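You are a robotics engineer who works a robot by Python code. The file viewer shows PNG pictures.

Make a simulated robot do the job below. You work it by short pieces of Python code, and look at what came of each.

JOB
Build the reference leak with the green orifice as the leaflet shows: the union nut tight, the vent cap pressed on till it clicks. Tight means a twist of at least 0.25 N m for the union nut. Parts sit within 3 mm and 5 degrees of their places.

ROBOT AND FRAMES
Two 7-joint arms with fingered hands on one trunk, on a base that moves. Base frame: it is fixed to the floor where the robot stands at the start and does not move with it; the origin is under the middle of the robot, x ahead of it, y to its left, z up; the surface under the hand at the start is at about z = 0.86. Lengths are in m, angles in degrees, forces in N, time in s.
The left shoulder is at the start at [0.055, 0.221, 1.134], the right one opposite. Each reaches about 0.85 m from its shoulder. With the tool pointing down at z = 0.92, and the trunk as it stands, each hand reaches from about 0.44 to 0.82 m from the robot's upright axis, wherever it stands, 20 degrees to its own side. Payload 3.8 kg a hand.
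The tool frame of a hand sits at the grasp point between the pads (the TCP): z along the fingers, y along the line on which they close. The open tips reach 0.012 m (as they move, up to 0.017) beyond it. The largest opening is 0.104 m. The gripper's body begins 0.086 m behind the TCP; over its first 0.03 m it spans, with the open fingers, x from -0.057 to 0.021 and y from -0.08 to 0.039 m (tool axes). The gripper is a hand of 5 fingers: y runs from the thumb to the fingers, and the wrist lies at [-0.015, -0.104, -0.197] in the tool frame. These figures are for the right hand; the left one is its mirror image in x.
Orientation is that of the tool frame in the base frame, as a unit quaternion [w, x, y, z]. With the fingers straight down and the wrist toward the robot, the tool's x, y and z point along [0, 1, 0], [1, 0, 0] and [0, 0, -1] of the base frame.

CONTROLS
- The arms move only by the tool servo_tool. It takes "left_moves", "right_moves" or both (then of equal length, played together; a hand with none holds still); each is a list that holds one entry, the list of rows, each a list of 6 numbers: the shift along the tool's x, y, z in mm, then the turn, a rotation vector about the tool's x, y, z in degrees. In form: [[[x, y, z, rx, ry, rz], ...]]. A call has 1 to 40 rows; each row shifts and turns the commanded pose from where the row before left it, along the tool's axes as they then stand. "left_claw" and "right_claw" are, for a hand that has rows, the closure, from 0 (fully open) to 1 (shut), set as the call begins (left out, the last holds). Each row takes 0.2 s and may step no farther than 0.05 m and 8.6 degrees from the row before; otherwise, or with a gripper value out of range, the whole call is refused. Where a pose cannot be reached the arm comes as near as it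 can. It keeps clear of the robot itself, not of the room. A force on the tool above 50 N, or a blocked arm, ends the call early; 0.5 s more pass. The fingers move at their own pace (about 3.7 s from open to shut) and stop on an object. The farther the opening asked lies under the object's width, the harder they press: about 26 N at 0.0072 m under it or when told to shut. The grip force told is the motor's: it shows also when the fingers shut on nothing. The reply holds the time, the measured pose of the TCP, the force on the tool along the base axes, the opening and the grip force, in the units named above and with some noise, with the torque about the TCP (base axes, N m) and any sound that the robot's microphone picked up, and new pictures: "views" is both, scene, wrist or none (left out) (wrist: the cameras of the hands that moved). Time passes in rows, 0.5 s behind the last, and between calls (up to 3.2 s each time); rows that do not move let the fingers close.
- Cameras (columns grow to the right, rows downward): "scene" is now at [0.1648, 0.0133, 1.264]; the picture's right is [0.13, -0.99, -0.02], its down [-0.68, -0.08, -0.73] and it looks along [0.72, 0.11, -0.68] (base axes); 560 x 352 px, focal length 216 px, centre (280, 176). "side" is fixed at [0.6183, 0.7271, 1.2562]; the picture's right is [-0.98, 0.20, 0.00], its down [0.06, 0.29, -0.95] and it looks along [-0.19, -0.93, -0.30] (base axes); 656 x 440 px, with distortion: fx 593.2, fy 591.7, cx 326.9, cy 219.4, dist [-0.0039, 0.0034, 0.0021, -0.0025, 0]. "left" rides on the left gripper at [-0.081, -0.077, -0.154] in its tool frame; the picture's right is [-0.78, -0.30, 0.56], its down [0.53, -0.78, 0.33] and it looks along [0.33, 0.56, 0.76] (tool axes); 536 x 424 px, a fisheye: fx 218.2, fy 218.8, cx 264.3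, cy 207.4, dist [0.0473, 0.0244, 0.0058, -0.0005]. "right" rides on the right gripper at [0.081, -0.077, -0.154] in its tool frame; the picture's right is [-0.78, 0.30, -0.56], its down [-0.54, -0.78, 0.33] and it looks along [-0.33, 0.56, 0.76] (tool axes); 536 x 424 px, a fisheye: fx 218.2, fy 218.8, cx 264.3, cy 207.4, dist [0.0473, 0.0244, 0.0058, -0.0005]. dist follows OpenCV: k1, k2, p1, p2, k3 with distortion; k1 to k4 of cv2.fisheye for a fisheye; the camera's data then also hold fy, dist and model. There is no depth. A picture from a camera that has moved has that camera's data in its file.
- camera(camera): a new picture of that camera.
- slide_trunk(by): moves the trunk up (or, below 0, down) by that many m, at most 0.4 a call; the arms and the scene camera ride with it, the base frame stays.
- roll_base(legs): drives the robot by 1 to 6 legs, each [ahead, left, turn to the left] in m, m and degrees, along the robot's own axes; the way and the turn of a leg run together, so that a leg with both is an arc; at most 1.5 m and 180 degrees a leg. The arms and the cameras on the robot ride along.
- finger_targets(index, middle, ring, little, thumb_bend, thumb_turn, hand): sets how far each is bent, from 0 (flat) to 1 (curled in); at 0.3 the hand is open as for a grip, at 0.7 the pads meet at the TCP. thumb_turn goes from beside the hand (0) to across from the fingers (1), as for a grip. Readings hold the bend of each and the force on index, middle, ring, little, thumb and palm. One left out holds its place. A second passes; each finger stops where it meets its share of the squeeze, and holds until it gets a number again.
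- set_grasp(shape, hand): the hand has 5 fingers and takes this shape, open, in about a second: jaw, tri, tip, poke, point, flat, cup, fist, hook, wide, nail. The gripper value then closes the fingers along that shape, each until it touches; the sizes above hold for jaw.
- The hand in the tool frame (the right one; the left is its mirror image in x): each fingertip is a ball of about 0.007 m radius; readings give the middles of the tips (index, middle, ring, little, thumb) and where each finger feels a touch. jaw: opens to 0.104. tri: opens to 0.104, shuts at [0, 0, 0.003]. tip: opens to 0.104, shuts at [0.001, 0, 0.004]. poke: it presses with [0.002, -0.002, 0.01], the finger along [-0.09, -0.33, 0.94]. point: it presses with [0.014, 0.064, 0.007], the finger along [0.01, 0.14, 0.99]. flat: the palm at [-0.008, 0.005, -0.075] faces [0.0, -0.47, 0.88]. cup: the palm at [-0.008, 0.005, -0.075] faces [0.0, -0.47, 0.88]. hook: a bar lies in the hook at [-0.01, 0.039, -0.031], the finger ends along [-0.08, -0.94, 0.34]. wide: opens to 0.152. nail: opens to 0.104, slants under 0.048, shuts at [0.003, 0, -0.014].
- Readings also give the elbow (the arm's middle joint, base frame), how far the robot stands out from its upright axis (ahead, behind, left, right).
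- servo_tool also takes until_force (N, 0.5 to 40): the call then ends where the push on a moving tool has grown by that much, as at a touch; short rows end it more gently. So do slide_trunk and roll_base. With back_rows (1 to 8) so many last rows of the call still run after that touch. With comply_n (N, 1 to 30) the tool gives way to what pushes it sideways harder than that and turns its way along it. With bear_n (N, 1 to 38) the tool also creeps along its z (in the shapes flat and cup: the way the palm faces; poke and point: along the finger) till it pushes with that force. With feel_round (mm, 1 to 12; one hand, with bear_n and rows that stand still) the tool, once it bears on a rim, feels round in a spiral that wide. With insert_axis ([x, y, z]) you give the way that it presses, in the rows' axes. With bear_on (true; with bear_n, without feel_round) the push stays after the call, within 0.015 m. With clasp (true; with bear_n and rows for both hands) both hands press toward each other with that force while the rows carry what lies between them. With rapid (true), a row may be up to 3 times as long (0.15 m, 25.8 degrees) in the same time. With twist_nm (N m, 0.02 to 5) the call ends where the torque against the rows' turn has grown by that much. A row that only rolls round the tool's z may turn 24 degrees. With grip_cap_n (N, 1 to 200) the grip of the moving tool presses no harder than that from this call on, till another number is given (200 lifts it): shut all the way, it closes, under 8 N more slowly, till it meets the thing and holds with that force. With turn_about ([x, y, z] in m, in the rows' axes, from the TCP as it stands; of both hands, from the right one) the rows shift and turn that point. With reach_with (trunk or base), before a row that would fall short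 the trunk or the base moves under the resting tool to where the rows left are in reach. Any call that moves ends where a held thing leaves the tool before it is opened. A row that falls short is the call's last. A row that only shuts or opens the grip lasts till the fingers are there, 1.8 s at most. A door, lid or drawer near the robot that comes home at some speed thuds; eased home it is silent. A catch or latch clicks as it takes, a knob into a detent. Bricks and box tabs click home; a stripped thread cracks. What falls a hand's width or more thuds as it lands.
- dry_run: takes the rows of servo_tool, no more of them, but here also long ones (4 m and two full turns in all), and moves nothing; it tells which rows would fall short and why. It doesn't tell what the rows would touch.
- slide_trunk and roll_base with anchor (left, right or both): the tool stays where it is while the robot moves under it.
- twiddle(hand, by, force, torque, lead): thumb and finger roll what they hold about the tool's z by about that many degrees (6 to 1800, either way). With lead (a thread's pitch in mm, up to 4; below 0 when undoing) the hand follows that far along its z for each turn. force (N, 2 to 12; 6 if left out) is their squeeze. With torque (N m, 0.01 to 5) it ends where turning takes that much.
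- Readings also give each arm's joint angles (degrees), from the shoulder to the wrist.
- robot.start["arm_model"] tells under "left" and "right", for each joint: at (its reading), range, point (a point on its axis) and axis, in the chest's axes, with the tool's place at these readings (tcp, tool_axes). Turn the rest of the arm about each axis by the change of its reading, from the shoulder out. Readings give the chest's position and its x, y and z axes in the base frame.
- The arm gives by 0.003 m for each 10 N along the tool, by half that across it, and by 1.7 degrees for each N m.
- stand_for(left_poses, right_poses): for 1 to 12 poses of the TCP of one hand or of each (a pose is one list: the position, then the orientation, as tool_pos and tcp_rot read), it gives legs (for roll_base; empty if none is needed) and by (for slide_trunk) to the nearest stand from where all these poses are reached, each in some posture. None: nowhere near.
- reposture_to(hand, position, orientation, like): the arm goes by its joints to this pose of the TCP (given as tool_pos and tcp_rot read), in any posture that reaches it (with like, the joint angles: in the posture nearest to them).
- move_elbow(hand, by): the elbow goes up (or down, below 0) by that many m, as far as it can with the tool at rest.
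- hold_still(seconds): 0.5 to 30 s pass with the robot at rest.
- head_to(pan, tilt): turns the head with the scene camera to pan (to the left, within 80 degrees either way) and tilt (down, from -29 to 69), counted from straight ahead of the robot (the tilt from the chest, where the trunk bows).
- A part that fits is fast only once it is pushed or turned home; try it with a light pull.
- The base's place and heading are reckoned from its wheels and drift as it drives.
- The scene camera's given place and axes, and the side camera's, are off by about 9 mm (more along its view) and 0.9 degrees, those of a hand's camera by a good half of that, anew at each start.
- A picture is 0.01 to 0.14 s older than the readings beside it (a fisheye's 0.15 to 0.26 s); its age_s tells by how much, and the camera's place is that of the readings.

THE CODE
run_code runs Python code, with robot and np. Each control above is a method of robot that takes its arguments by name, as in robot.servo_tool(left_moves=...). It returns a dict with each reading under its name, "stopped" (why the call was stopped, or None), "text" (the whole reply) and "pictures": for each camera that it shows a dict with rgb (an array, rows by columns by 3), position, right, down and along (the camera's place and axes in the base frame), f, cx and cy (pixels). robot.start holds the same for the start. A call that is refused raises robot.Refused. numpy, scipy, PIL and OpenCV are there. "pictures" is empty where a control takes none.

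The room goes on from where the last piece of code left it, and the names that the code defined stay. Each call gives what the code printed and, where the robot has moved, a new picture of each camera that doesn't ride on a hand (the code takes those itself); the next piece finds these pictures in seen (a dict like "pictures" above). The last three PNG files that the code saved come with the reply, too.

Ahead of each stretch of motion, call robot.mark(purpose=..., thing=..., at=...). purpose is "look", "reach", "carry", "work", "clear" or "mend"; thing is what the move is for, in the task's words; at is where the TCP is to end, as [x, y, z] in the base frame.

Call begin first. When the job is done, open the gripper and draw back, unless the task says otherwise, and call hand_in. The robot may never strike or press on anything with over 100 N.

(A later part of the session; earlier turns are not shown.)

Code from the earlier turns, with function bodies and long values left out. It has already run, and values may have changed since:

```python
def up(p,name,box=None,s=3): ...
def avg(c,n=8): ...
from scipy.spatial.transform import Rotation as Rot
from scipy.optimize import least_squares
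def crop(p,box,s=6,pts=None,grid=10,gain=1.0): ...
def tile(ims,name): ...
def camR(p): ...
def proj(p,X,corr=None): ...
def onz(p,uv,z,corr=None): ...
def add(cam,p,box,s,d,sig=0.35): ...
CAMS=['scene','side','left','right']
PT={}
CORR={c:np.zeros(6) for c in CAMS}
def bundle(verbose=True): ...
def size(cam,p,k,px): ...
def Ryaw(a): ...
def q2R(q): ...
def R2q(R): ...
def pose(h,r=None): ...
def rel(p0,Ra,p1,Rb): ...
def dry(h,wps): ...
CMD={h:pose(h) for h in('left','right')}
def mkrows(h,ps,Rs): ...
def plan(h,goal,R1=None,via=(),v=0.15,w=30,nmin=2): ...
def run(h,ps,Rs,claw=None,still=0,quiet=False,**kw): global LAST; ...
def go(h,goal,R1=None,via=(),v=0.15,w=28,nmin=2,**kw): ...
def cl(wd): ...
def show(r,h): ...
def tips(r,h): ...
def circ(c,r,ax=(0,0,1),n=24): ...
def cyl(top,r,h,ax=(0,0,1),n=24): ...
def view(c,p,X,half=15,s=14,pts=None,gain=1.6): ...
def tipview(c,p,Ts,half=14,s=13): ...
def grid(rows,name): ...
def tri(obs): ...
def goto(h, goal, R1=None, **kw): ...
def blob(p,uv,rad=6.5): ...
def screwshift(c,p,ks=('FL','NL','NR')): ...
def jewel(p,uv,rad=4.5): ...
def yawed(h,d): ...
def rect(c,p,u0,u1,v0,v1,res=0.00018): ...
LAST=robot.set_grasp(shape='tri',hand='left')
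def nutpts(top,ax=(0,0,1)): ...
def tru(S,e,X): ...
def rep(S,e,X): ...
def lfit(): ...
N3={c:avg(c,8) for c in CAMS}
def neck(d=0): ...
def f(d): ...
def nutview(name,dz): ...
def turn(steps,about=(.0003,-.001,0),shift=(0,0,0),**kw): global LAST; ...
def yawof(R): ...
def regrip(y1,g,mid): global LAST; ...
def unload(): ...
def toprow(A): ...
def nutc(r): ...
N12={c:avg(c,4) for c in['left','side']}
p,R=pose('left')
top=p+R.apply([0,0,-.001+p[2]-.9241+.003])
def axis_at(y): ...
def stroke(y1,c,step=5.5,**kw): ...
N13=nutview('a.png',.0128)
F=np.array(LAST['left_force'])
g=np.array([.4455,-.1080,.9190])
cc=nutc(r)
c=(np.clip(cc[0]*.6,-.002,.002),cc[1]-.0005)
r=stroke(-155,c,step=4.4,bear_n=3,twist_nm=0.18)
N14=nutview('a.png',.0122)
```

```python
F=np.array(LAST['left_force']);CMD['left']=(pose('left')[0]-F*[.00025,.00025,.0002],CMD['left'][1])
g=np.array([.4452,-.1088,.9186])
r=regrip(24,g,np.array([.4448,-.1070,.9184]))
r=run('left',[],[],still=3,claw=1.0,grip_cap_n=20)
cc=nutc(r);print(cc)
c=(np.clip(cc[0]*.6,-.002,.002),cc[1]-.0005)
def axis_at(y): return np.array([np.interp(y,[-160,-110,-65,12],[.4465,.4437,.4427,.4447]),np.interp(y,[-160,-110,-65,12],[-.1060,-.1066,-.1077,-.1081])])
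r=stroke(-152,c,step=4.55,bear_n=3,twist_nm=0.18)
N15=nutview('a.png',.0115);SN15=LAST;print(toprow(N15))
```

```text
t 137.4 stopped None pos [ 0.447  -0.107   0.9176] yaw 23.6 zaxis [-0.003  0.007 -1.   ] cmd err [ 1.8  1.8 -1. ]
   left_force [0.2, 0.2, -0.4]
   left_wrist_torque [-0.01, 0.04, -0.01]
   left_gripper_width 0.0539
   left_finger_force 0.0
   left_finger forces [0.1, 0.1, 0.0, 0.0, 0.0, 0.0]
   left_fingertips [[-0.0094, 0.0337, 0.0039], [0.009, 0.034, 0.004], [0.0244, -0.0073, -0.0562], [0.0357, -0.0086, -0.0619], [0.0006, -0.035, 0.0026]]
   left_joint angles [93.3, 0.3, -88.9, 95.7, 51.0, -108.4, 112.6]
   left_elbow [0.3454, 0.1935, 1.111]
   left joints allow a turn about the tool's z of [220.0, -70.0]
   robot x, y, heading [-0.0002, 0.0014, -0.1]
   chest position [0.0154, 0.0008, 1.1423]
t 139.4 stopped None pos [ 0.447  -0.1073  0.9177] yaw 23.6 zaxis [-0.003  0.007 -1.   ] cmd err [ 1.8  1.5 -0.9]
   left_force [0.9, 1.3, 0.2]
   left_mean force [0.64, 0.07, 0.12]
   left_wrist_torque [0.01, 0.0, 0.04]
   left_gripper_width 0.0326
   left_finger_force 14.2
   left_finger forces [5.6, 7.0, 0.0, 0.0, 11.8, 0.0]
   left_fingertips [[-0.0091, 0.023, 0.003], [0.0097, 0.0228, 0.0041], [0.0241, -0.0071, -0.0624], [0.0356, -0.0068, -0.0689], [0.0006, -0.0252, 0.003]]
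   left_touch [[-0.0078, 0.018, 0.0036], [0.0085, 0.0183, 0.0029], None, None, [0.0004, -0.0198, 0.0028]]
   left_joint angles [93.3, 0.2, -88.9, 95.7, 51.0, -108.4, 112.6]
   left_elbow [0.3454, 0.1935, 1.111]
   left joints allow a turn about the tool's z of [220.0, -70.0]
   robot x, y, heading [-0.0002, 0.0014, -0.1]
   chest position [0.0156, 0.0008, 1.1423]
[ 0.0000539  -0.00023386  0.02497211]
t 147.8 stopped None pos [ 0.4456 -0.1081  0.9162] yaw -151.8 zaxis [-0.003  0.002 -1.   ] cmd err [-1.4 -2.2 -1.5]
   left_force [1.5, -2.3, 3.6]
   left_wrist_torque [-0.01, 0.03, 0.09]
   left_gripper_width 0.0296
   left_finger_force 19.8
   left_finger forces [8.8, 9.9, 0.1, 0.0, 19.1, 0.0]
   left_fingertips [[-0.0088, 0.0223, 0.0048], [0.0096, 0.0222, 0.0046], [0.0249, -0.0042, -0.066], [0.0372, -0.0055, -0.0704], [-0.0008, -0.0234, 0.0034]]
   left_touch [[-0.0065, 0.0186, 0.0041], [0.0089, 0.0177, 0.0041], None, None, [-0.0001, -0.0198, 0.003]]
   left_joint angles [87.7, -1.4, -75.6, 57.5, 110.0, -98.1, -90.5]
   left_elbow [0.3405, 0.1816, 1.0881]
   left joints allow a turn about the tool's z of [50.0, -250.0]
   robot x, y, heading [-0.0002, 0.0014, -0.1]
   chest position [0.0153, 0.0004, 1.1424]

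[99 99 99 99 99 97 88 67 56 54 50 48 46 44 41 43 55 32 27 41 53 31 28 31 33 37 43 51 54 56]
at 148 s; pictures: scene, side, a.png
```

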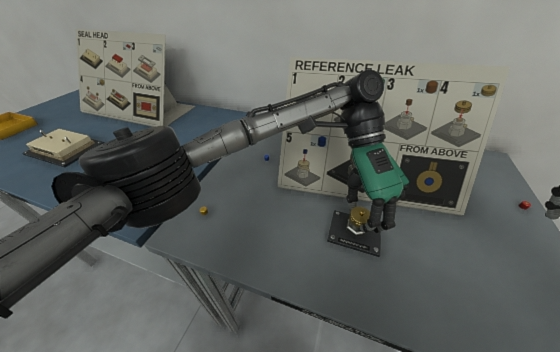

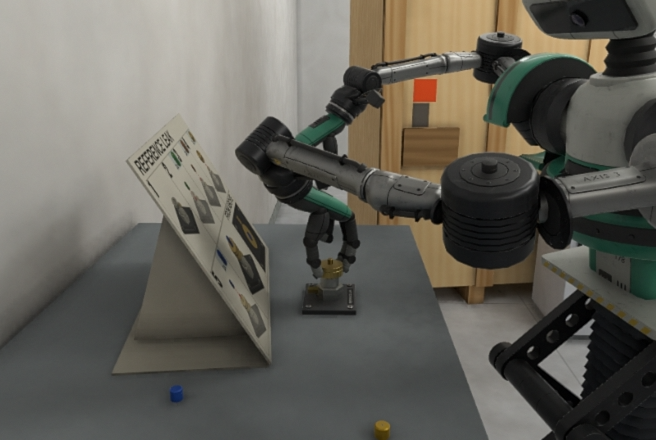

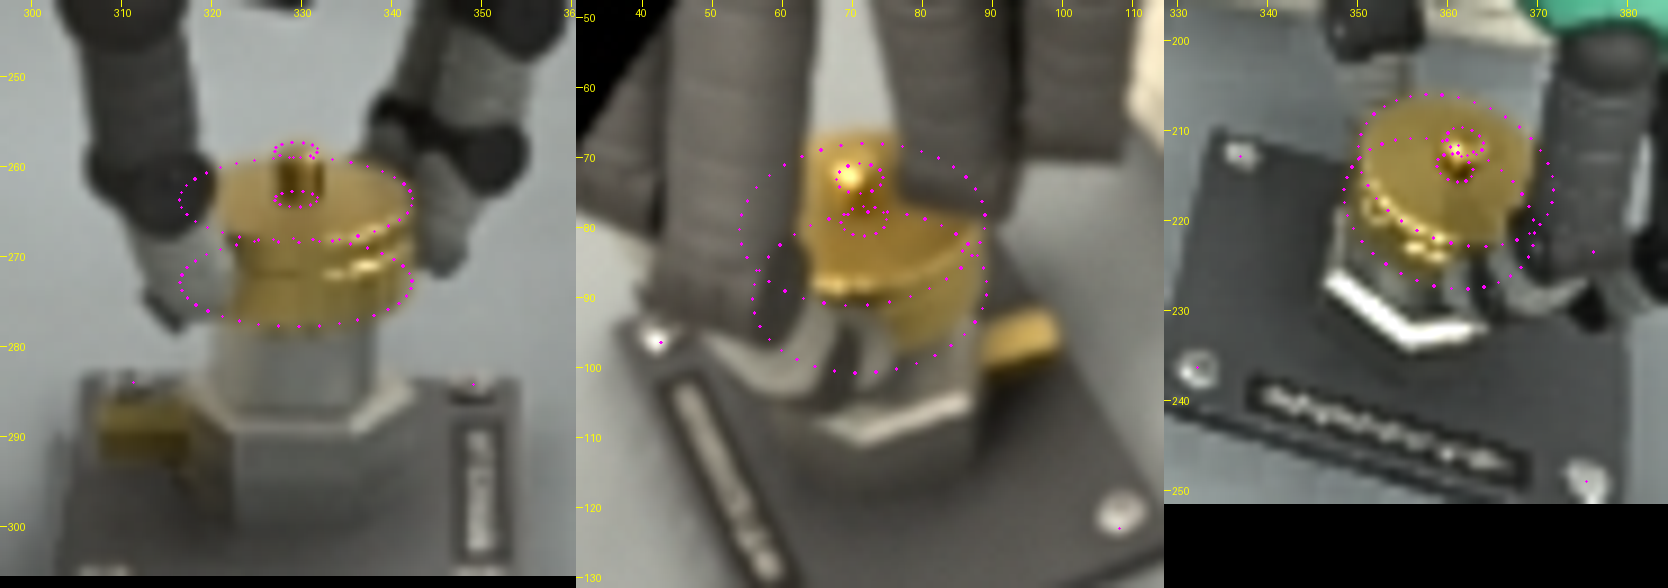

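```python
r=turn([0,1.2]+[2.0]*16,about=(0,-.0005,0),bear_n=3,twist_nm=0.25,grip_cap_n=26,left_claw=1.0)
N16=nutview('a.png',.0113);SN16=LAST;print(toprow(N16))
```

```text
t 151.8 stopped None pos [ 0.4442 -0.1078  0.9173] yaw 174.7 zaxis [ 0.001  0.001 -1.   ] cmd err [-1.4  0.3  1.1]
   left_force [3.0, -3.0, 4.5]
   left_wrist_torque [-0.01, 0.07, 0.1]
   left_gripper_width 0.0283
   left_finger_force 25.9
   left_finger forces [10.7, 12.6, 0.0, 0.1, 26.0, 0.0]
   left_fingertips [[-0.0076, 0.0209, 0.004], [0.0096, 0.0222, 0.0046], [0.0249, -0.0042, -0.066], [0.0372, -0.0055, -0.0704], [0.0004, -0.0253, 0.0027]]
   left_touch [[-0.0066, 0.0169, 0.0035], [0.0087, 0.0178, 0.0044], None, None, [0.0003, -0.0203, 0.0032]]
   left_joint angles [91.7, -16.4, -79.0, 36.9, 104.8, -116.1, -125.3]
   left_elbow [0.3245, 0.1122, 1.1083]
   left joints allow a turn about the tool's z of [10.0, -290.0]
   robot x, y, heading [-0.0002, 0.0014, -0.1]
   chest position [0.0153, 0.0004, 1.1424]
[98 98 98 98 98 97 93 84 69 60 56 55 53 51 50 49 38 28 26 33 45 29 28 29 31 35 43 52 53 55]
at 152 s; pictures: scene, side, a.png
```

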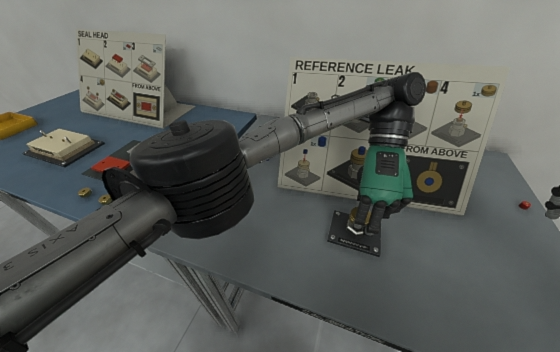

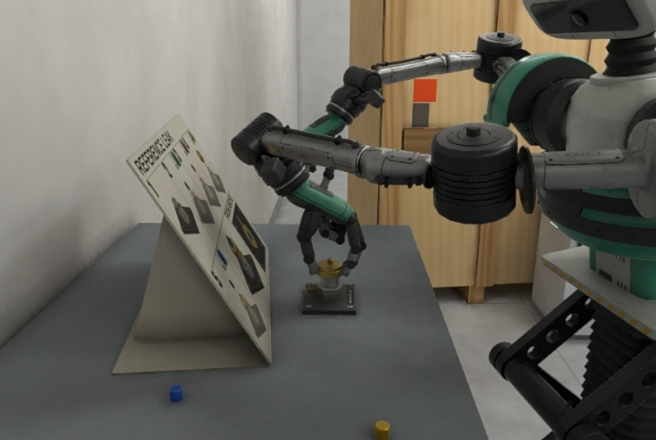

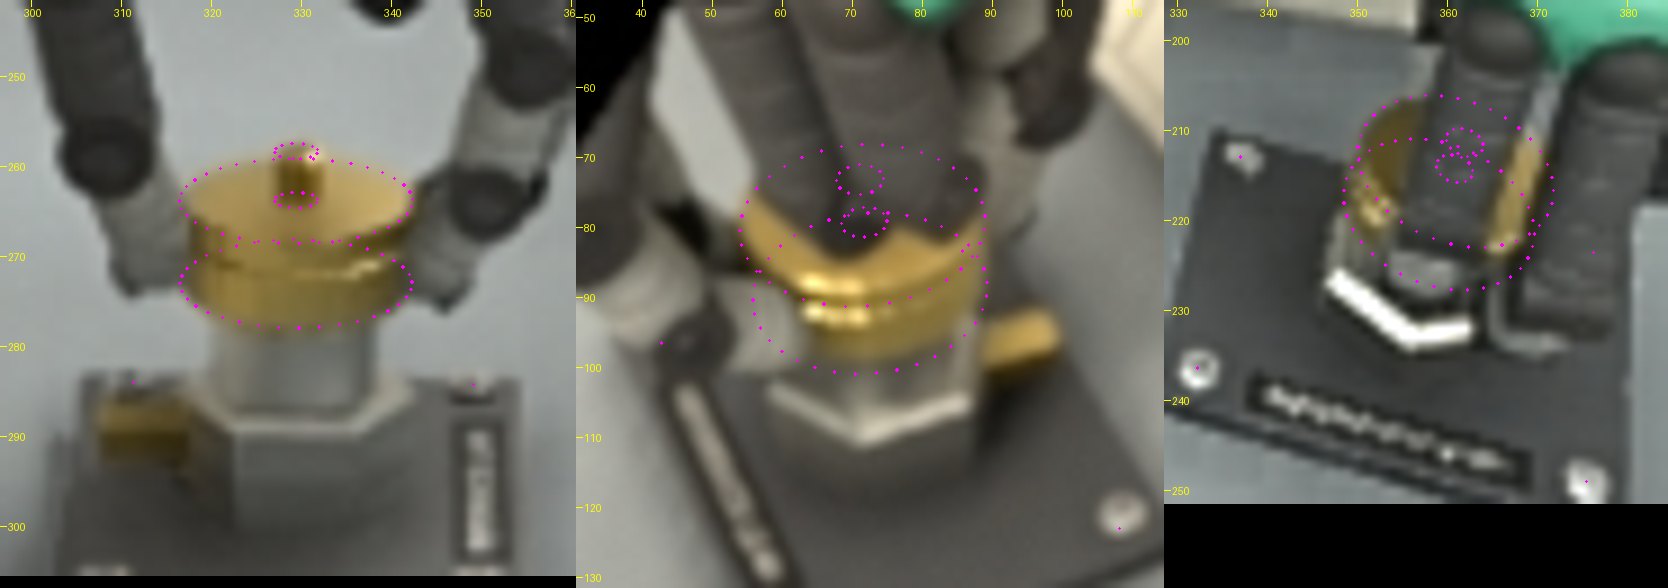

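```python
F=np.array(LAST['left_force']);CMD['left']=(pose('left')[0]-F*[.00015,.00015,.0002],CMD['left'][1])
g=np.array([.4450,-.1086,.9180])
r=regrip(0,g,np.array([.4446,-.1073,.9178]))
r=run('left',[],[],still=3,claw=1.0,grip_cap_n=24)
cc=nutc(r);print(cc)
c=(np.clip(cc[0]*.6,-.002,.002),cc[1]-.0005)
r=stroke(-140,c,step=3.6,bear_n=3,twist_nm=0.2)
N17=nutview('a.png',.011);SN17=LAST;print(toprow(N17))
```

```text
t 158.4 stopped None pos [ 0.4454 -0.1083  0.9168] yaw 0.0 zaxis [-0.004  0.007 -1.   ] cmd err [ 0.4  0.3 -1.2]
   left_force [-0.3, 0.2, -0.3]
   left_wrist_torque [0.0, 0.0, -0.02]
   left_gripper_width 0.054
   left_finger_force 0.0
   left_finger forces [0.0, 0.1, 0.0, 0.0, 0.0, 0.1]
   left_fingertips [[-0.0077, 0.034, 0.004], [0.0094, 0.0354, 0.0032], [0.0251, -0.0065, -0.0559], [0.0363, -0.0088, -0.0617], [0.0001, -0.0354, 0.0029]]
   left_joint angles [96.7, 8.5, -91.8, 104.4, 50.9, -92.5, 95.5]
   left_elbow [0.3463, 0.2315, 1.126]
   left joints allow a turn about the tool's z of [200.0, -100.0]
   robot x, y, heading [-0.0002, 0.0014, -0.1]
   chest position [0.0153, 0.0008, 1.1426]
t 160.6 stopped None pos [ 0.4458 -0.1084  0.9164] yaw -0.2 zaxis [-0.001  0.007 -1.   ] cmd err [ 0.8  0.2 -1.6]
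   left_force [1.2, -0.2, 0.4]
   left_mean force [0.69, 0.23, 0.2]
   left_wrist_torque [0.0, -0.05, 0.04]
   left_gripper_width 0.0306
   left_finger_force 20.3
   left_finger forces [9.6, 8.8, 0.0, 0.2, 17.1, 0.0]
   left_fingertips [[-0.0082, 0.0214, 0.0044], [0.0101, 0.0225, 0.0043], [0.0243, -0.0068, -0.0643], [0.0371, -0.0056, -0.0699], [0.0002, -0.0249, 0.0038]]
   left_touch [[-0.0069, 0.0181, 0.0045], [0.0076, 0.0192, 0.0044], None, None, [0.0005, -0.0201, 0.0031]]
   left_joint angles [96.7, 8.5, -91.9, 104.4, 50.9, -92.4, 95.4]
   left_elbow [0.3463, 0.2315, 1.126]
   left joints allow a turn about the tool's z of [200.0, -100.0]
   robot x, y, heading [-0.0002, 0.0014, -0.1]
   chest position [0.0155, 0.0007, 1.1426]
[ 0.00230582 -0.00060596  0.02438513]
t 163.8 stopped stopped in row 8 (left hand): the torque grew by the amount asked; the commanded pose is now the measured one pos [ 0.4463 -0.1098  0.9159] yaw -22.0 zaxis [ 0.004  0.005 -1.   ] cmd err [ 2.4 -4.9 -0.5]
   left_force [0.6, 0.5, 0.4]
   left_wrist_torque [0.01, -0.01, 0.16]
   left_gripper_width 0.0287
   left_finger_force 24.0
   left_finger forces [9.7, 13.0, 0.0, 0.0, 23.2, 0.0]
   left_fingertips [[-0.0093, 0.0207, 0.0047], [0.0101, 0.0225, 0.0043], [0.0249, -0.0041, -0.0655], [0.0367, -0.0046, -0.0697], [0.0002, -0.0249, 0.0038]]
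   left_touch [[-0.007, 0.0173, 0.0032], [0.0094, 0.0176, 0.0045], None, None, [0.001, -0.0197, 0.0025]]
   left_joint angles [96.1, 15.7, -91.5, 108.9, 50.9, -78.1, 75.4]
   left_elbow [0.3422, 0.2721, 1.1222]
   left joints allow a turn about the tool's z of [170.0, -120.0]
   robot x, y, heading [-0.0002, 0.0014, -0.1]
   chest position [0.015, 0.0007, 1.1426]
   stopped in row 8 (left hand) the torque grew by the amount asked; the commanded pose is now the measured one
time_s: 163.8
left_tool_pos: [0.4463, -0.1098, 0.9159]
left_tcp_rot: [-0.001, 0.829, 0.559, 0.003]
left_force: [0.6, 0.5, 0.4]
left_wrist_torque: [0.01, -0.01, 0.16]
left_gripper_width: 0.0287
left_finger_force: 24.0
left_shape: tri
left_bend: [0.59, 0.59, 1.0, 1.0, 0.56, 1.0]
left_finger forces: [9.7, 13.0, 0.0, 0.0, 23.2, 0.0]
left_fingertips: [[-0.0093, 0.0207, 0.0047], [0.0101, 0.0225, 0.0043], [0.0249, -0.0041, -0.0655], [0.0367, -0.0046, -0.0697], [0.0002, -0.0249, 0.0038]]
left_touch: [[-
[98 98 98 98 98 97 93 84 71 63 58 56 55 54 53 54 49 29 24 32 51 29 28 30 32 35 40 49 52 54]
at 164 s; pictures: scene, side, a.png
```

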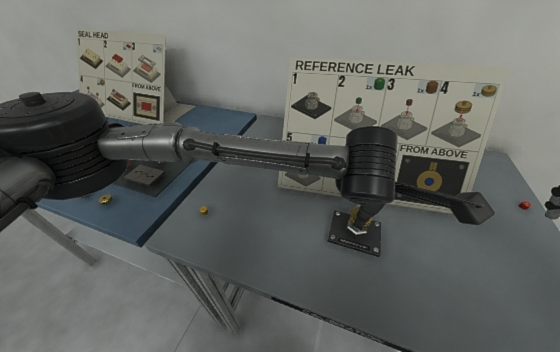

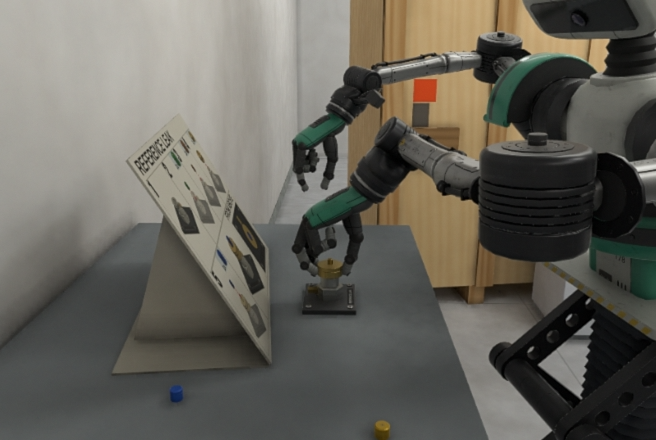

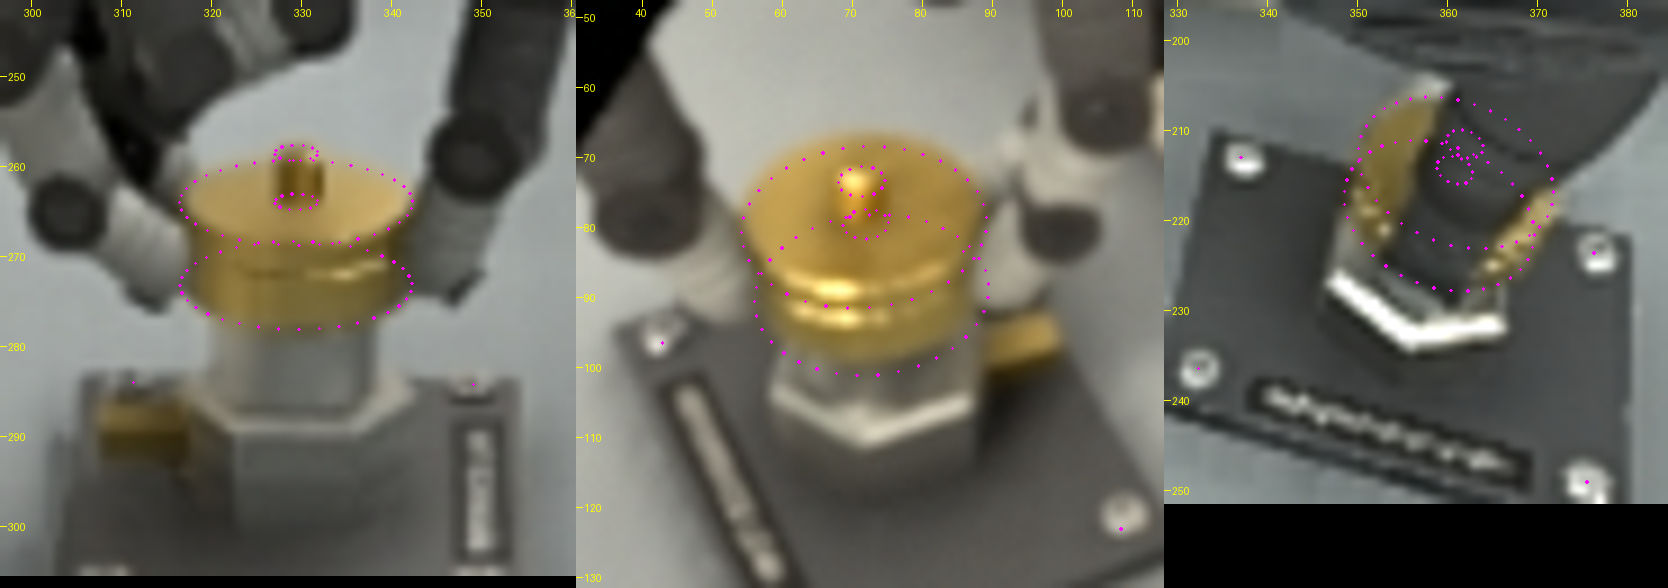

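```python
def tight(n,st=1.0,tw=.25):
    global LAST
    r=robot.servo_tool(left_moves=[[[0,0,0,0,0,st]]*n],turn_about=[.0008,-.001,0],twist_nm=tw);LAST=r;CMD['left']=pose('left')
    print(r['stopped'],round(yawof(pose('left')[1]),1),r['left_wrist_torque'],r['left_force'],r['left_finger forces'],[(k,v) for k,v in r.items() if 'sound' in k or 'hear' in k]);return r
r=tight(8)
```

```text
None -29.5 [0.03, -0.01, 0.25] [-0.7, 0.4, 1.0] [10.0, 11.6, 0.0, 0.1, 23.3, 0.0] []
at 166 s; pictures: scene, side
```

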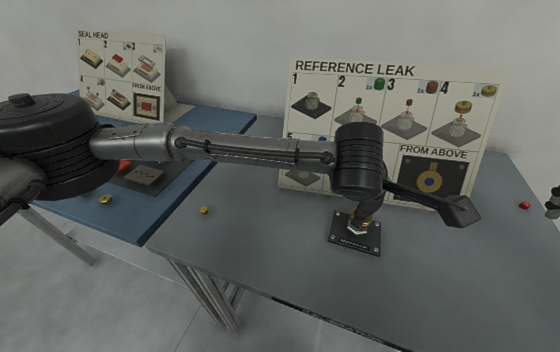

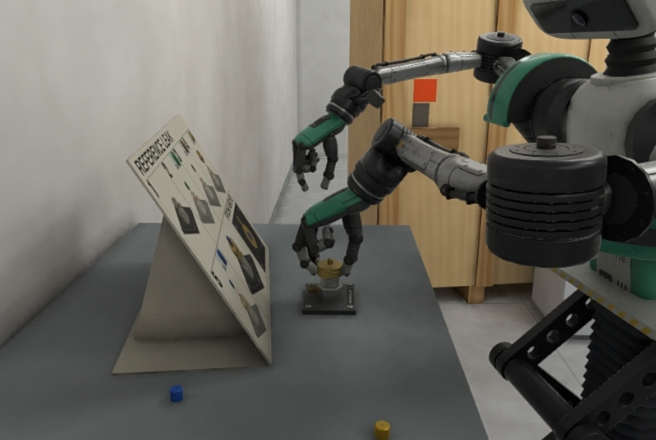

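```python
r=tight(12,1.5,.2)
```

```text
None -47.3 [0.01, 0.0, 0.4] [-1.2, 0.2, -0.7] [10.3, 13.3, 0.0, 0.1, 25.6, 0.1] []
at 170 s; pictures: scene, side
```

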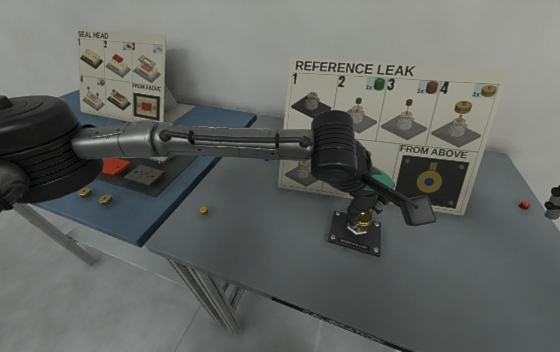

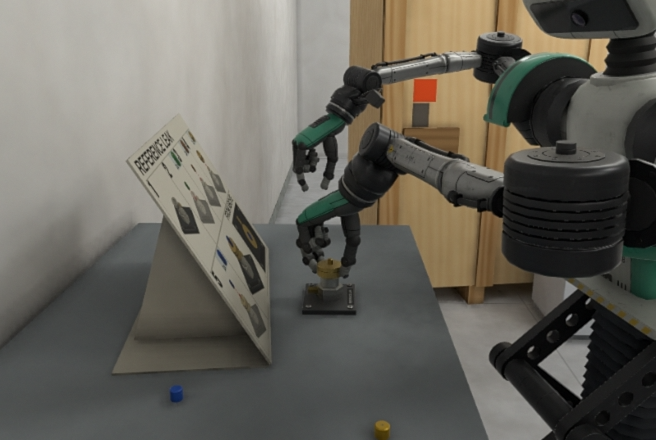

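```python
p=pose('left')[0];g=np.array([.452,-.06,.975])
robot.mark(purpose='clear',thing='union nut',at=[float(x) for x in g])
ps,Rs=plan('left',g,Ryaw(-36),via=[p+[0,0,.05]],v=.07)
r=run('left',[CMD['left'][0]]*3+list(ps),[CMD['left'][1]]*3+Rs,claw=cl(.058),quiet=True);print(r['stopped'],r['left_tool_pos'])
N18=nutview('b.png',.0113);print(toprow(N18))
gb=np.r_[PT['blue'][:2]-[0,.002],.897]
robot.mark(purpose='reach',thing='vent cap',at=[float(x) for x in gb-[0,0,.022]])
LAST=robot.set_grasp(shape='tip',hand='left')
CMD['left']=pose('left')
ps,Rs=plan('left',gb,Ryaw(-10),via=[[.47,.13,.975],[.60,.145,.96],gb+[0,.005,.035]],v=.1)
# clearance of hand points to the leaflet and its stand
ex=PT['BR']-PT['BL'];ey=PT['TL']-PT['BL'];back=np.array([.17,-.016,0])
L=np.array([PT['BL']+a*ex+b*v for a in np.linspace(0,.6,40) for b in np.linspace(0,1,40) for v in(ey,back)]+[PT['BL']+a*ex+b*.75*ey+(1-b)*back for a in np.linspace(0,.3,20) for b in np.linspace(0,1,30)])
from scipy.spatial import cKDTree
kd=cKDTree(L);HP=np.array([[-.081,-.077,-.154],[-.024,.065,0],[-.024,.065,-.08],[.058,.065,-.06],[-.024,0,-.129],[.015,-.104,-.197]])
dm=np.min([kd.query(q+Q.apply(HP))[0] for q,Q in zip(ps,Rs)],0);print(dm)
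print(robot.dry_run(left_moves=[mkrows('left',ps,Rs)])['text'][:200])
```

```text
None [0.4521, -0.0593, 0.9745]
[99 99 99 99 98 97 93 85 72 64 60 58 58 57 55 57 58 35 32 40 45 34 33 34 35 38 43 50 54 56]
[0.07086401 0.02823962 0.03681697 0.08862359 0.03459066 0.13493258]
every row is in reach
left fingertips at the last pose, as now bent (base frame): [[0.724, 0.107, 0.894], [0.666, 0.126, 0.942], [0.665, 0.143, 0.952], [0.665, 0.154, 0.958], [0.609, 0.127, 0.894]]
at 175 s; pictures: scene, side, b.png
```

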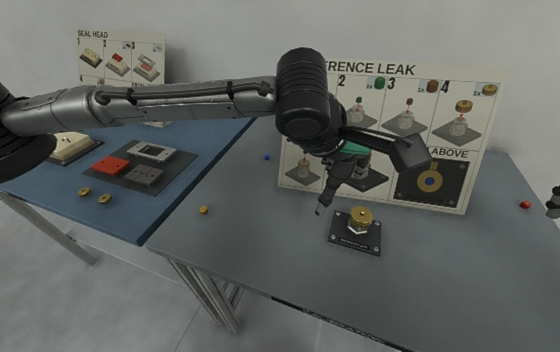

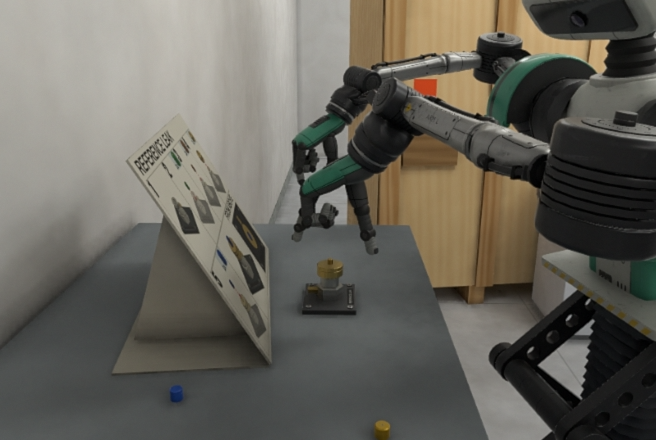

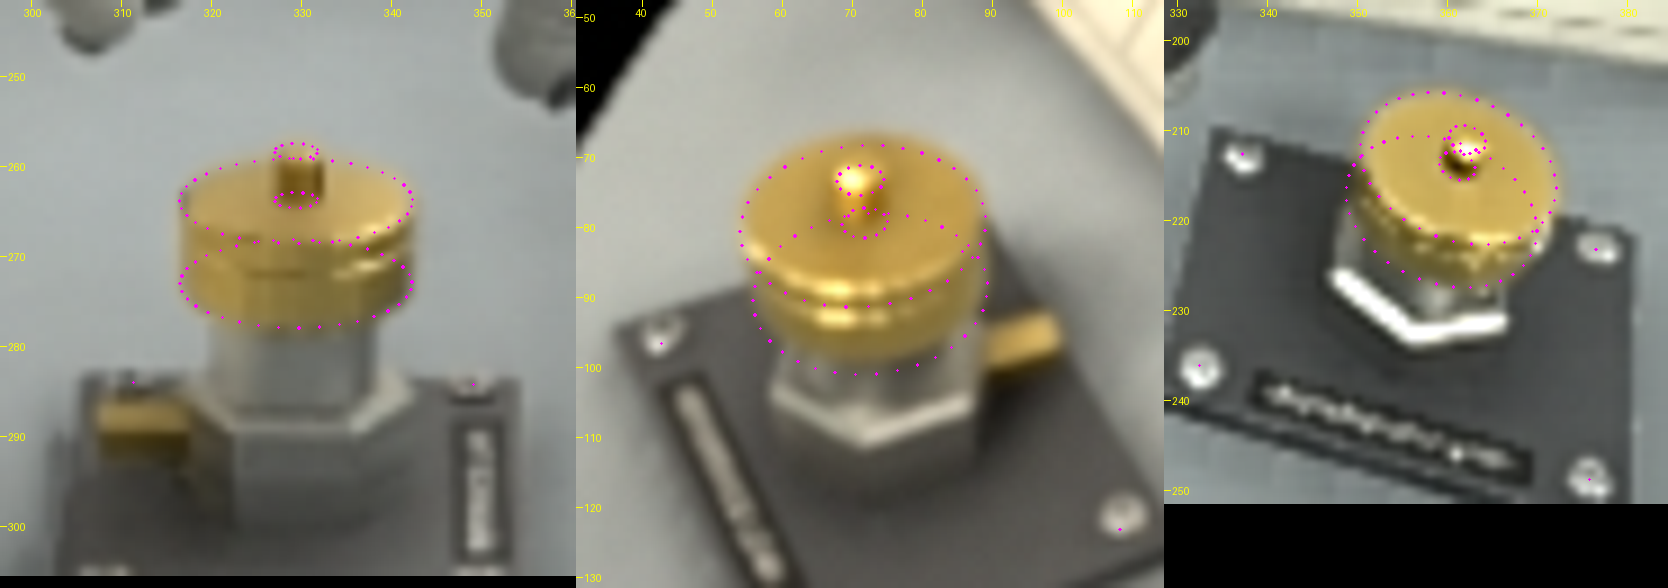

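```python
r=run('left',ps,Rs,claw=cl(.028),still=1)
C1={c:avg(c,8) for c in ['side','left','scene']};SC1=LAST
TC=tips(SC1,'left')[[0,4]]
pts=np.r_[TC,cyl(PT['blue'],.0071,.0135)]
tile([view(c,C1[c],PT['blue']+[0,0,.005],h,s_,pts,gain=2) for c,h,s_ in[('side',30,12),('left',36,10)]],'a.png')
print(proj(C1['left'],PT['blue'],CORR['left']),proj(C1['left'],TC,CORR['left']),proj(C1['side'],TC,CORR['side']))
grid([tipview('left',C1['left'],TC,14,13)+tipview('side',C1['side'],TC,14,13)],'b.png')
```

```text
t 181.7 stopped None pos [0.6665 0.1168 0.8959] yaw -10.0 zaxis [-0.004  0.002 -1.   ] cmd err [-2.   0.6 -1.1]
   left_force [0.0, 0.6, 0.1]
   left_wrist_torque [0.01, 0.0, -0.02]
   left_gripper_width 0.0277
   left_finger_force 0.2
   left_finger forces [0.0, 0.0, 0.0, 0.0, 0.0, 0.1]
   left_fingertips [[-0.0003, 0.0202, 0.0044], [0.009, -0.0042, -0.0464], [0.0244, -0.0067, -0.0544], [0.0356, -0.0083, -0.062], [0.0, -0.0227, 0.0029]]
   left_joint angles [92.9, 33.3, -88.4, 77.7, 61.9, -58.1, 41.8]
   left_elbow [0.3137, 0.356, 1.1109]
   left joints allow a turn about the tool's z of [70.0, -90.0]
   robot x, y, heading [-0.0002, 0.0014, -0.1]
   chest position [0.0144, -0.0001, 1.1437]
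[[275.23276942 245.9572955 ]] [[260.94066485 224.4071838 ]
 [274.65012921 265.84829617]] [[158.78194202 374.36456728]
 [196.72549345 372.71365296]]
at 182 s; pictures: scene, side, a.png, b.png
```

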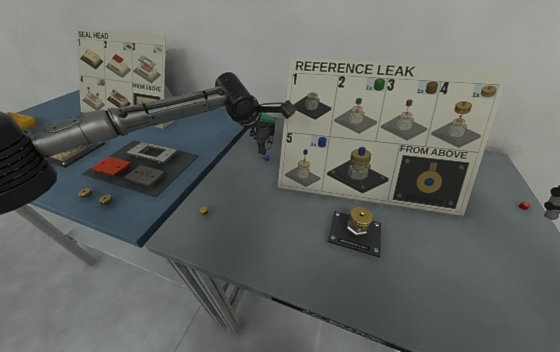

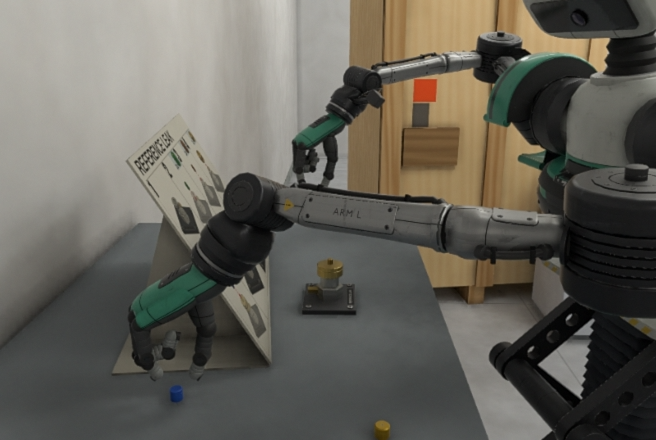

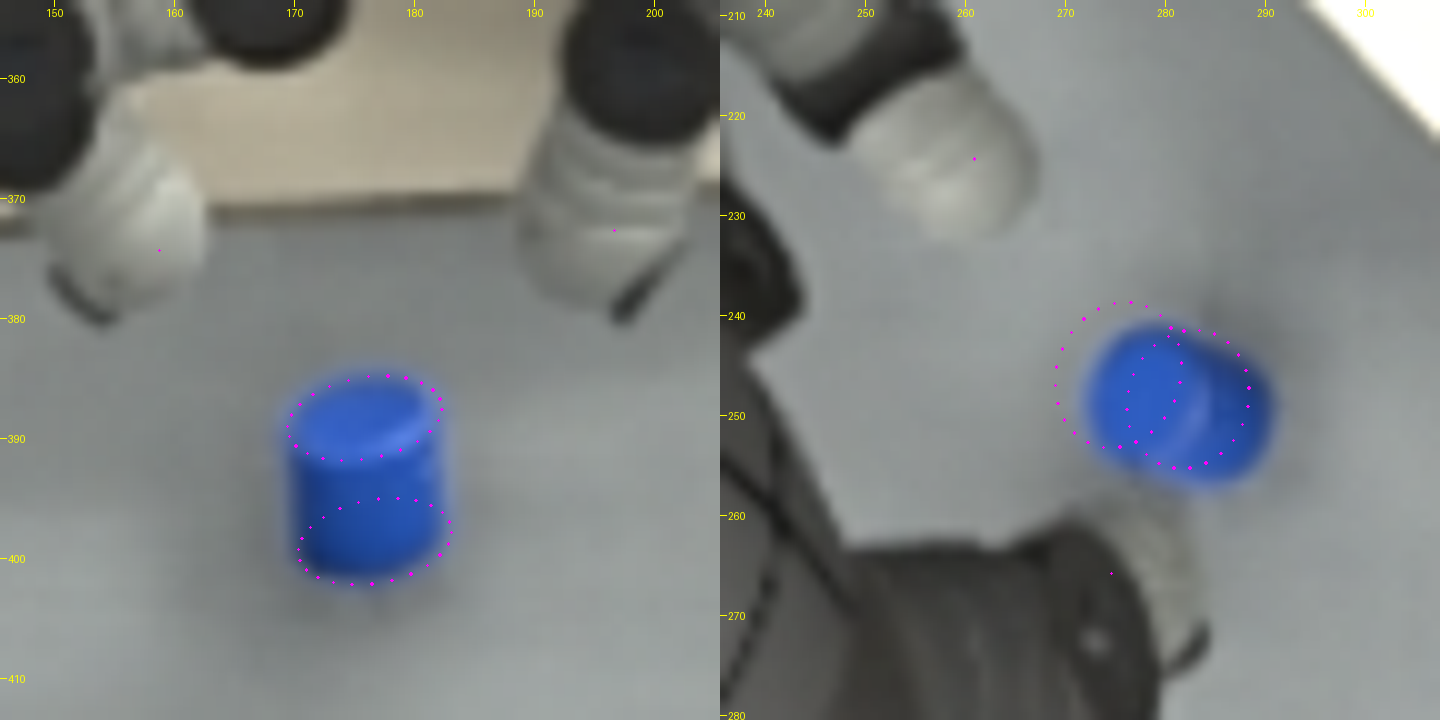

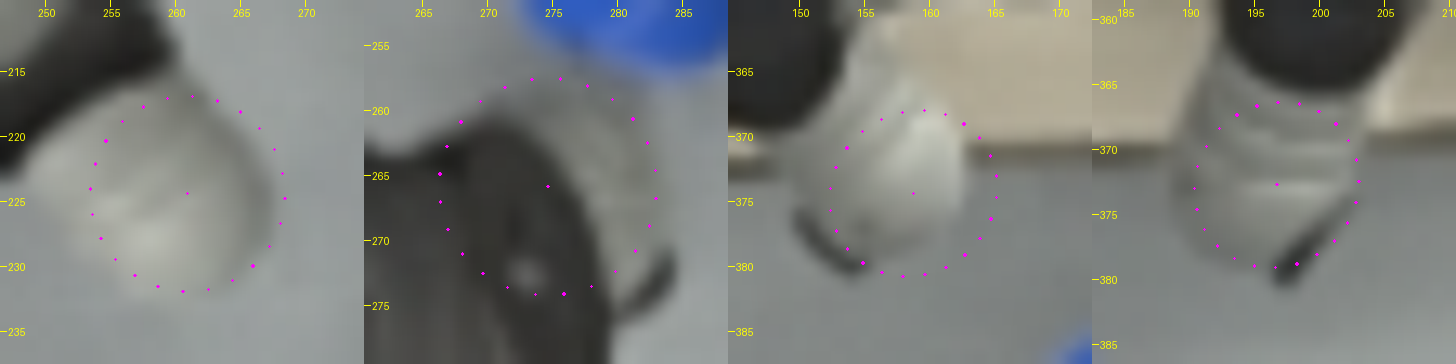

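```python
def f(d):
    return np.r_[(proj(C1['left'],PT['blue']-d,CORR['left'])[0]-proj(C1['left'],PT['blue'],CORR['left'])[0]-[2.8,2.2])/.4,(proj(C1['side'],TC.mean(0)+d,CORR['side'])[0]-proj(C1['side'],TC.mean(0),CORR['side'])[0]-[-2.2,0.0])/.5]
s=least_squares(f,np.zeros(3),x_scale=.001);dl=s.x;print(dl*1e3,s.fun)
p,R=pose('left')
g=PT['blue']-dl-R.apply([0,-.001,0])+[0,0,-.0005];print(g,g-p)
robot.mark(purpose='reach',thing='vent cap',at=[float(x) for x in g])
r=goto('left',g,via=[np.r_[g[:2],p[2]-.006]],v=.02,until_force=4,still=1)
C2={c:avg(c,8) for c in ['side','left']};SC2=LAST
TC=tips(SC2,'left')[[0,4]];p,R=pose('left');want=p+R.apply([0,-.001,-.0005])
tile([view('side',C2['side'],PT['blue'],30,12,np.r_[TC+dl,circ(TC[0]+dl,.007,TC[0]-C2['side']['position']),circ(TC[1]+dl,.007,TC[0]-C2['side']['position']),cyl(PT['blue'],.007,.0135)],gain=2),view('left',C2['left'],want,36,10,np.r_[TC,cyl(want,.007,.0135)],gain=2)],'a.png')
```

```text
[2.85507013 0.86649468 1.14989579] [-0.38059875 -0.64747304 -1.01168018 -0.43408492]
[0.66659494 0.1171899  0.87264804] [ 0.00009494  0.0003899  -0.02325196]
t 183.3 stopped None pos [0.6666 0.1168 0.874 ] yaw -10.0 zaxis [-0.004  0.005 -1.   ] cmd err [ 0.  -0.4  1.4]
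   left_force [-0.7, -1.0, 0.6]
   left_wrist_torque [-0.03, 0.02, -0.02]
   left_gripper_width 0.0277
   left_finger_force 0.0
   left_finger forces [0.0, 0.1, 0.0, 0.1, 0.0, 0.1]
   left_fingertips [[-0.0003, 0.0202, 0.0044], [0.009, -0.0042, -0.0464], [0.0244, -0.0067, -0.0544], [0.0356, -0.0083, -0.062], [0.0, -0.0227, 0.0029]]
   left_joint angles [90.7, 33.0, -88.8, 76.9, 60.1, -56.1, 42.4]
   left_elbow [0.3123, 0.3551, 1.1024]
   left joints allow a turn about the tool's z of [70.0, -90.0]
   robot x, y, heading [-0.0002, 0.0014, -0.1]
   chest position [0.0144, -0.0001, 1.1437]
at 183 s; pictures: scene, side, a.png
```

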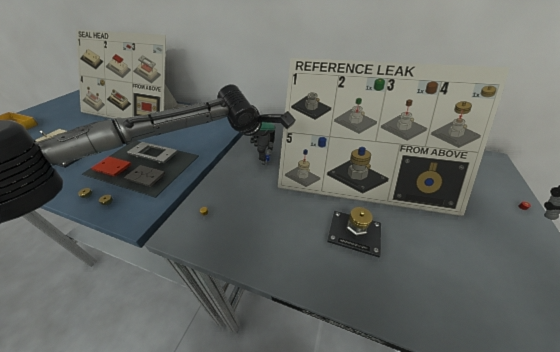

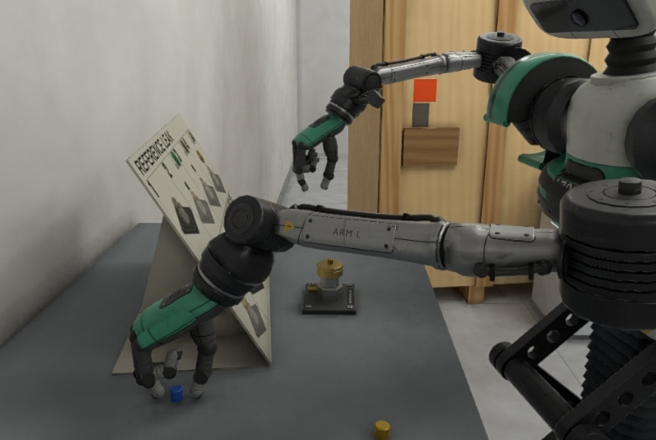

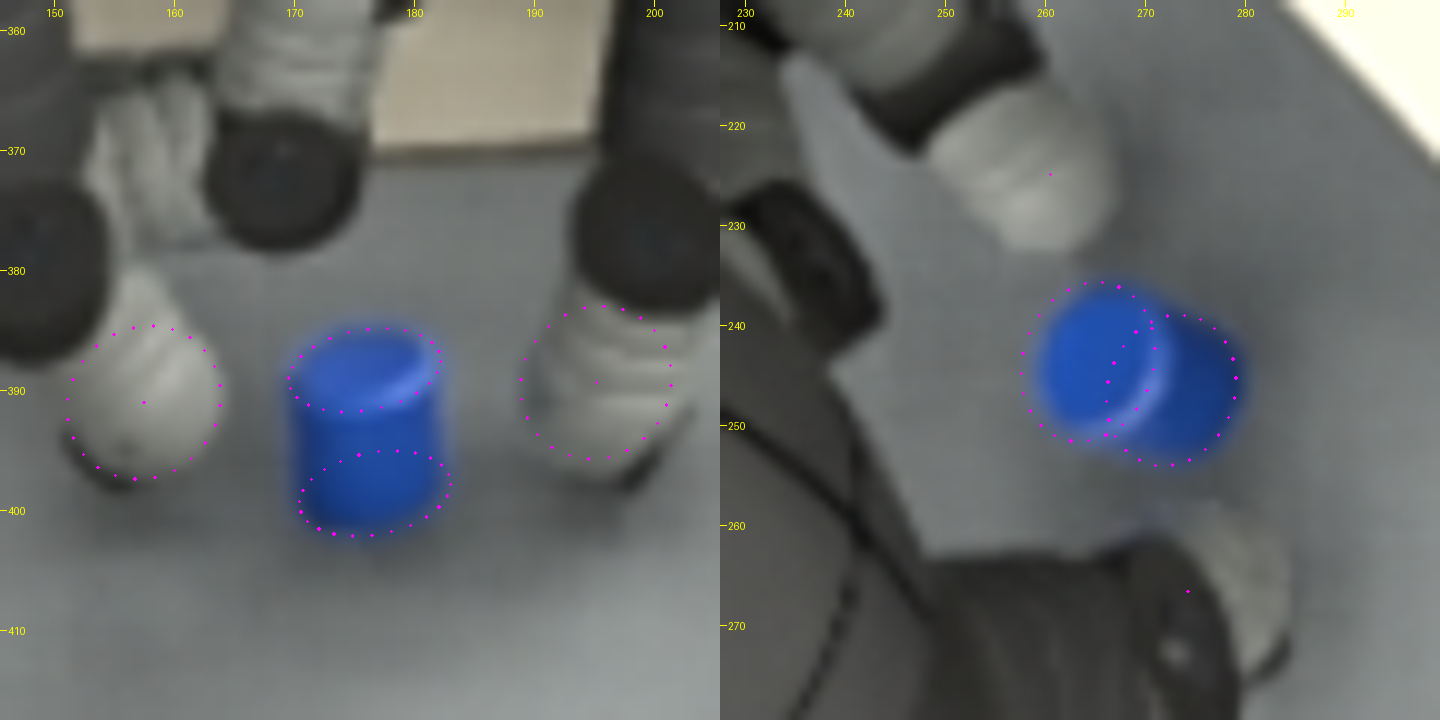

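```python
c0=CMD['left'][0].copy()
r=go('left',c0+[0,-.0003,-.0013],claw=1.0,grip_cap_n=14,still=3)
C3={c:avg(c,8) for c in ['side','left']};SC3=LAST
TC=tips(SC3,'left')[[0,4]];p,R=pose('left');want=p+R.apply([0,-.001,-.0005])
tile([view('side',C3['side'],PT['blue'],24,15,np.r_[TC+dl,cyl(PT['blue'],.007,.0135)],gain=2),view('left',C3['left'],want,30,12,np.r_[TC,cyl(want,.007,.0135)],gain=2)],'a.png')
```

```text
t 185.3 stopped None pos [0.6669 0.1164 0.8725] yaw -10.0 zaxis [-0.003  0.003 -1.   ] cmd err [ 0.3 -0.5  1.2]
   left_force [-0.4, 0.1, -0.1]
   left_mean force [-0.23, -0.1, 0.3]
   left_wrist_torque [0.02, -0.03, -0.03]
   left_gripper_width 0.0103
   left_finger_force 13.7
   left_finger forces [13.2, 0.1, 0.1, 0.1, 13.3, 0.0]
   left_fingertips [[-0.0009, 0.0118, 0.0041], [0.0096, -0.0032, -0.0563], [0.0243, -0.0069, -0.0635], [0.0365, -0.0066, -0.0685], [0.0005, -0.0099, 0.003]]
   left_touch [[0.0001, 0.0077, 0.0026], None, None, None, [0.0001, -0.0052, 0.0022]]
   left_joint angles [91.7, 33.0, -90.4, 77.1, 60.7, -55.4, 43.2]
   left_elbow [0.3165, 0.3558, 1.1041]
   left joints allow a turn about the tool's z of [70.0, -90.0]
   robot x, y, heading [-0.0002, 0.0014, -0.1]
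   chest position [0.0145, -0.0001, 1.1432]
at 185 s; pictures: scene, side, a.png
```

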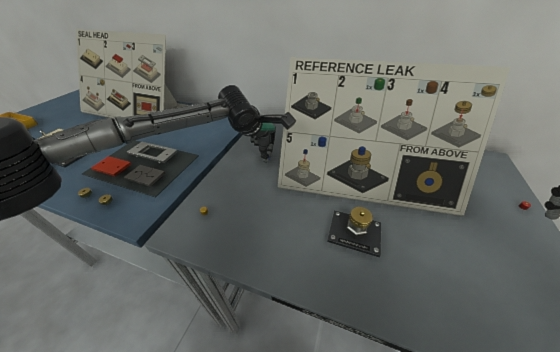

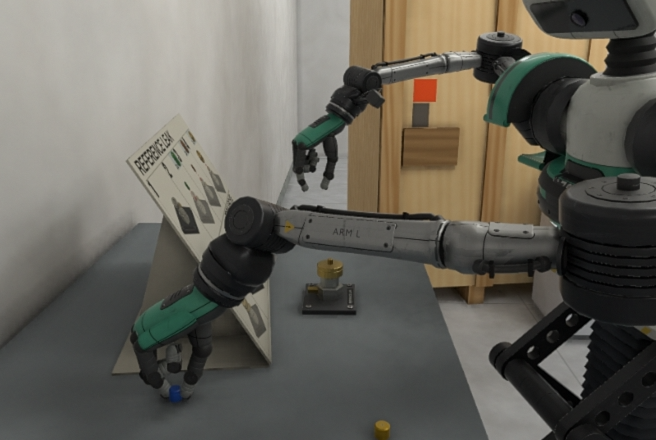

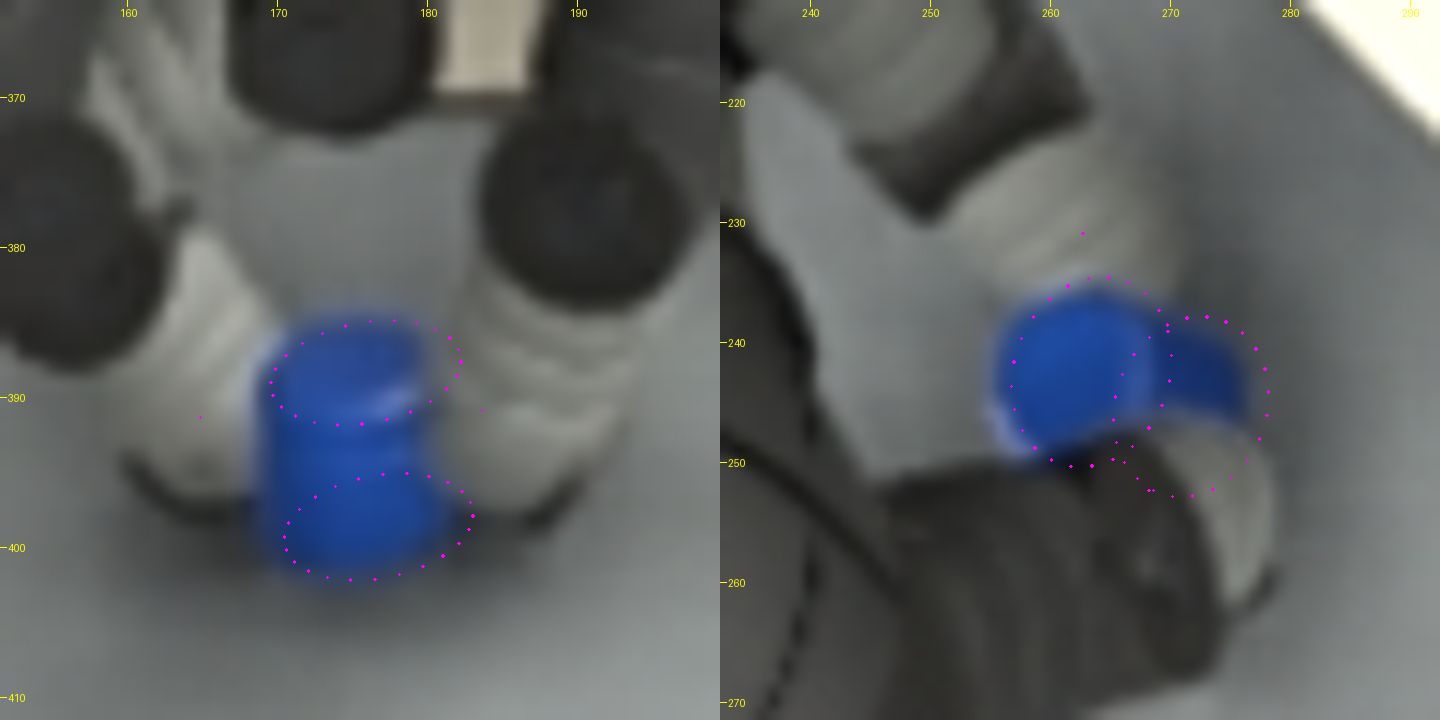

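```python
p,R=pose('left');g=np.array([.4452,-.1088,.9465])-R.apply([0,.0011,0])
CMD['left']=(p,CMD['left'][1])
ps,Rs=plan('left',g,via=[p+[0,.004,.05],[.60,.14,.955],[.47,.11,.975],np.r_[g[:2],.975]],v=.09)
dm=np.min([kd.query(q+Q.apply(HP))[0] for q,Q in zip(ps,Rs)],0);print(dm,len(ps))
assert dm.min()>.02
robot.mark(purpose='carry',thing='vent cap',at=[float(x) for x in g])
r=run('left',ps,Rs,still=2)
C4={c:avg(c,8) for c in CAMS};SC4=LAST
ntop=PT['bore']+[0,0,.0113]
def capview(A,name,ztop):
    pts=np.r_[circ(ntop,.02,n=36),cyl(ntop+[0,0,.009],.0037,.009,n=12),cyl(ntop+[0,0,ztop],.007,.0135,n=20)]
    grid([[view(c,A[c],ntop+[0,0,.010],h,s_,q,gain=gn) for c,h,s_,gn in[('side',20,13,1.8),('right',26,10,2.2),('left',29,9,1.8)]] for q in(pts,None)],name)
capview(C4,'a.png',.028)
```

```text
[0.06222099 0.02706388 0.03683628 0.09182155 0.03591093 0.12832127] 27
t 191.2 stopped None pos [ 0.445  -0.1091  0.9459] yaw -10.0 zaxis [-0.004  0.005 -1.   ] cmd err [ 0.9 -0.5 -0.6]
   left_force [0.9, 0.9, 0.6]
   left_mean force [0.4, 0.03, 0.25]
   left_wrist_torque [-0.01, -0.03, 0.01]
   left_gripper_width 0.0104
   left_finger_force 13.9
   left_finger forces [13.0, 0.1, 0.0, 0.1, 13.0, 0.1]
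   left_fingertips [[-0.0009, 0.0116, 0.0025], [0.0077, -0.0017, -0.0595], [0.0254, -0.0054, -0.0645], [0.0371, -0.0061, -0.0704], [-0.0014, -0.01, 0.0033]]
   left_touch [[-0.0012, 0.0085, 0.0024], None, None, None, [-0.0005, -0.0049, 0.0028]]
   left_joint angles [100.8, 12.2, -90.4, 107.4, 55.1, -86.9, 86.5]
   left_elbow [0.3461, 0.2533, 1.1457]
   left joints allow a turn about the tool's z of [190.0, -110.0]
   robot x, y, heading [-0.0002, 0.0014, -0.1]
   chest position [0.0137, -0.0002, 1.1414]
at 191 s; pictures: scene, side, a.png
```

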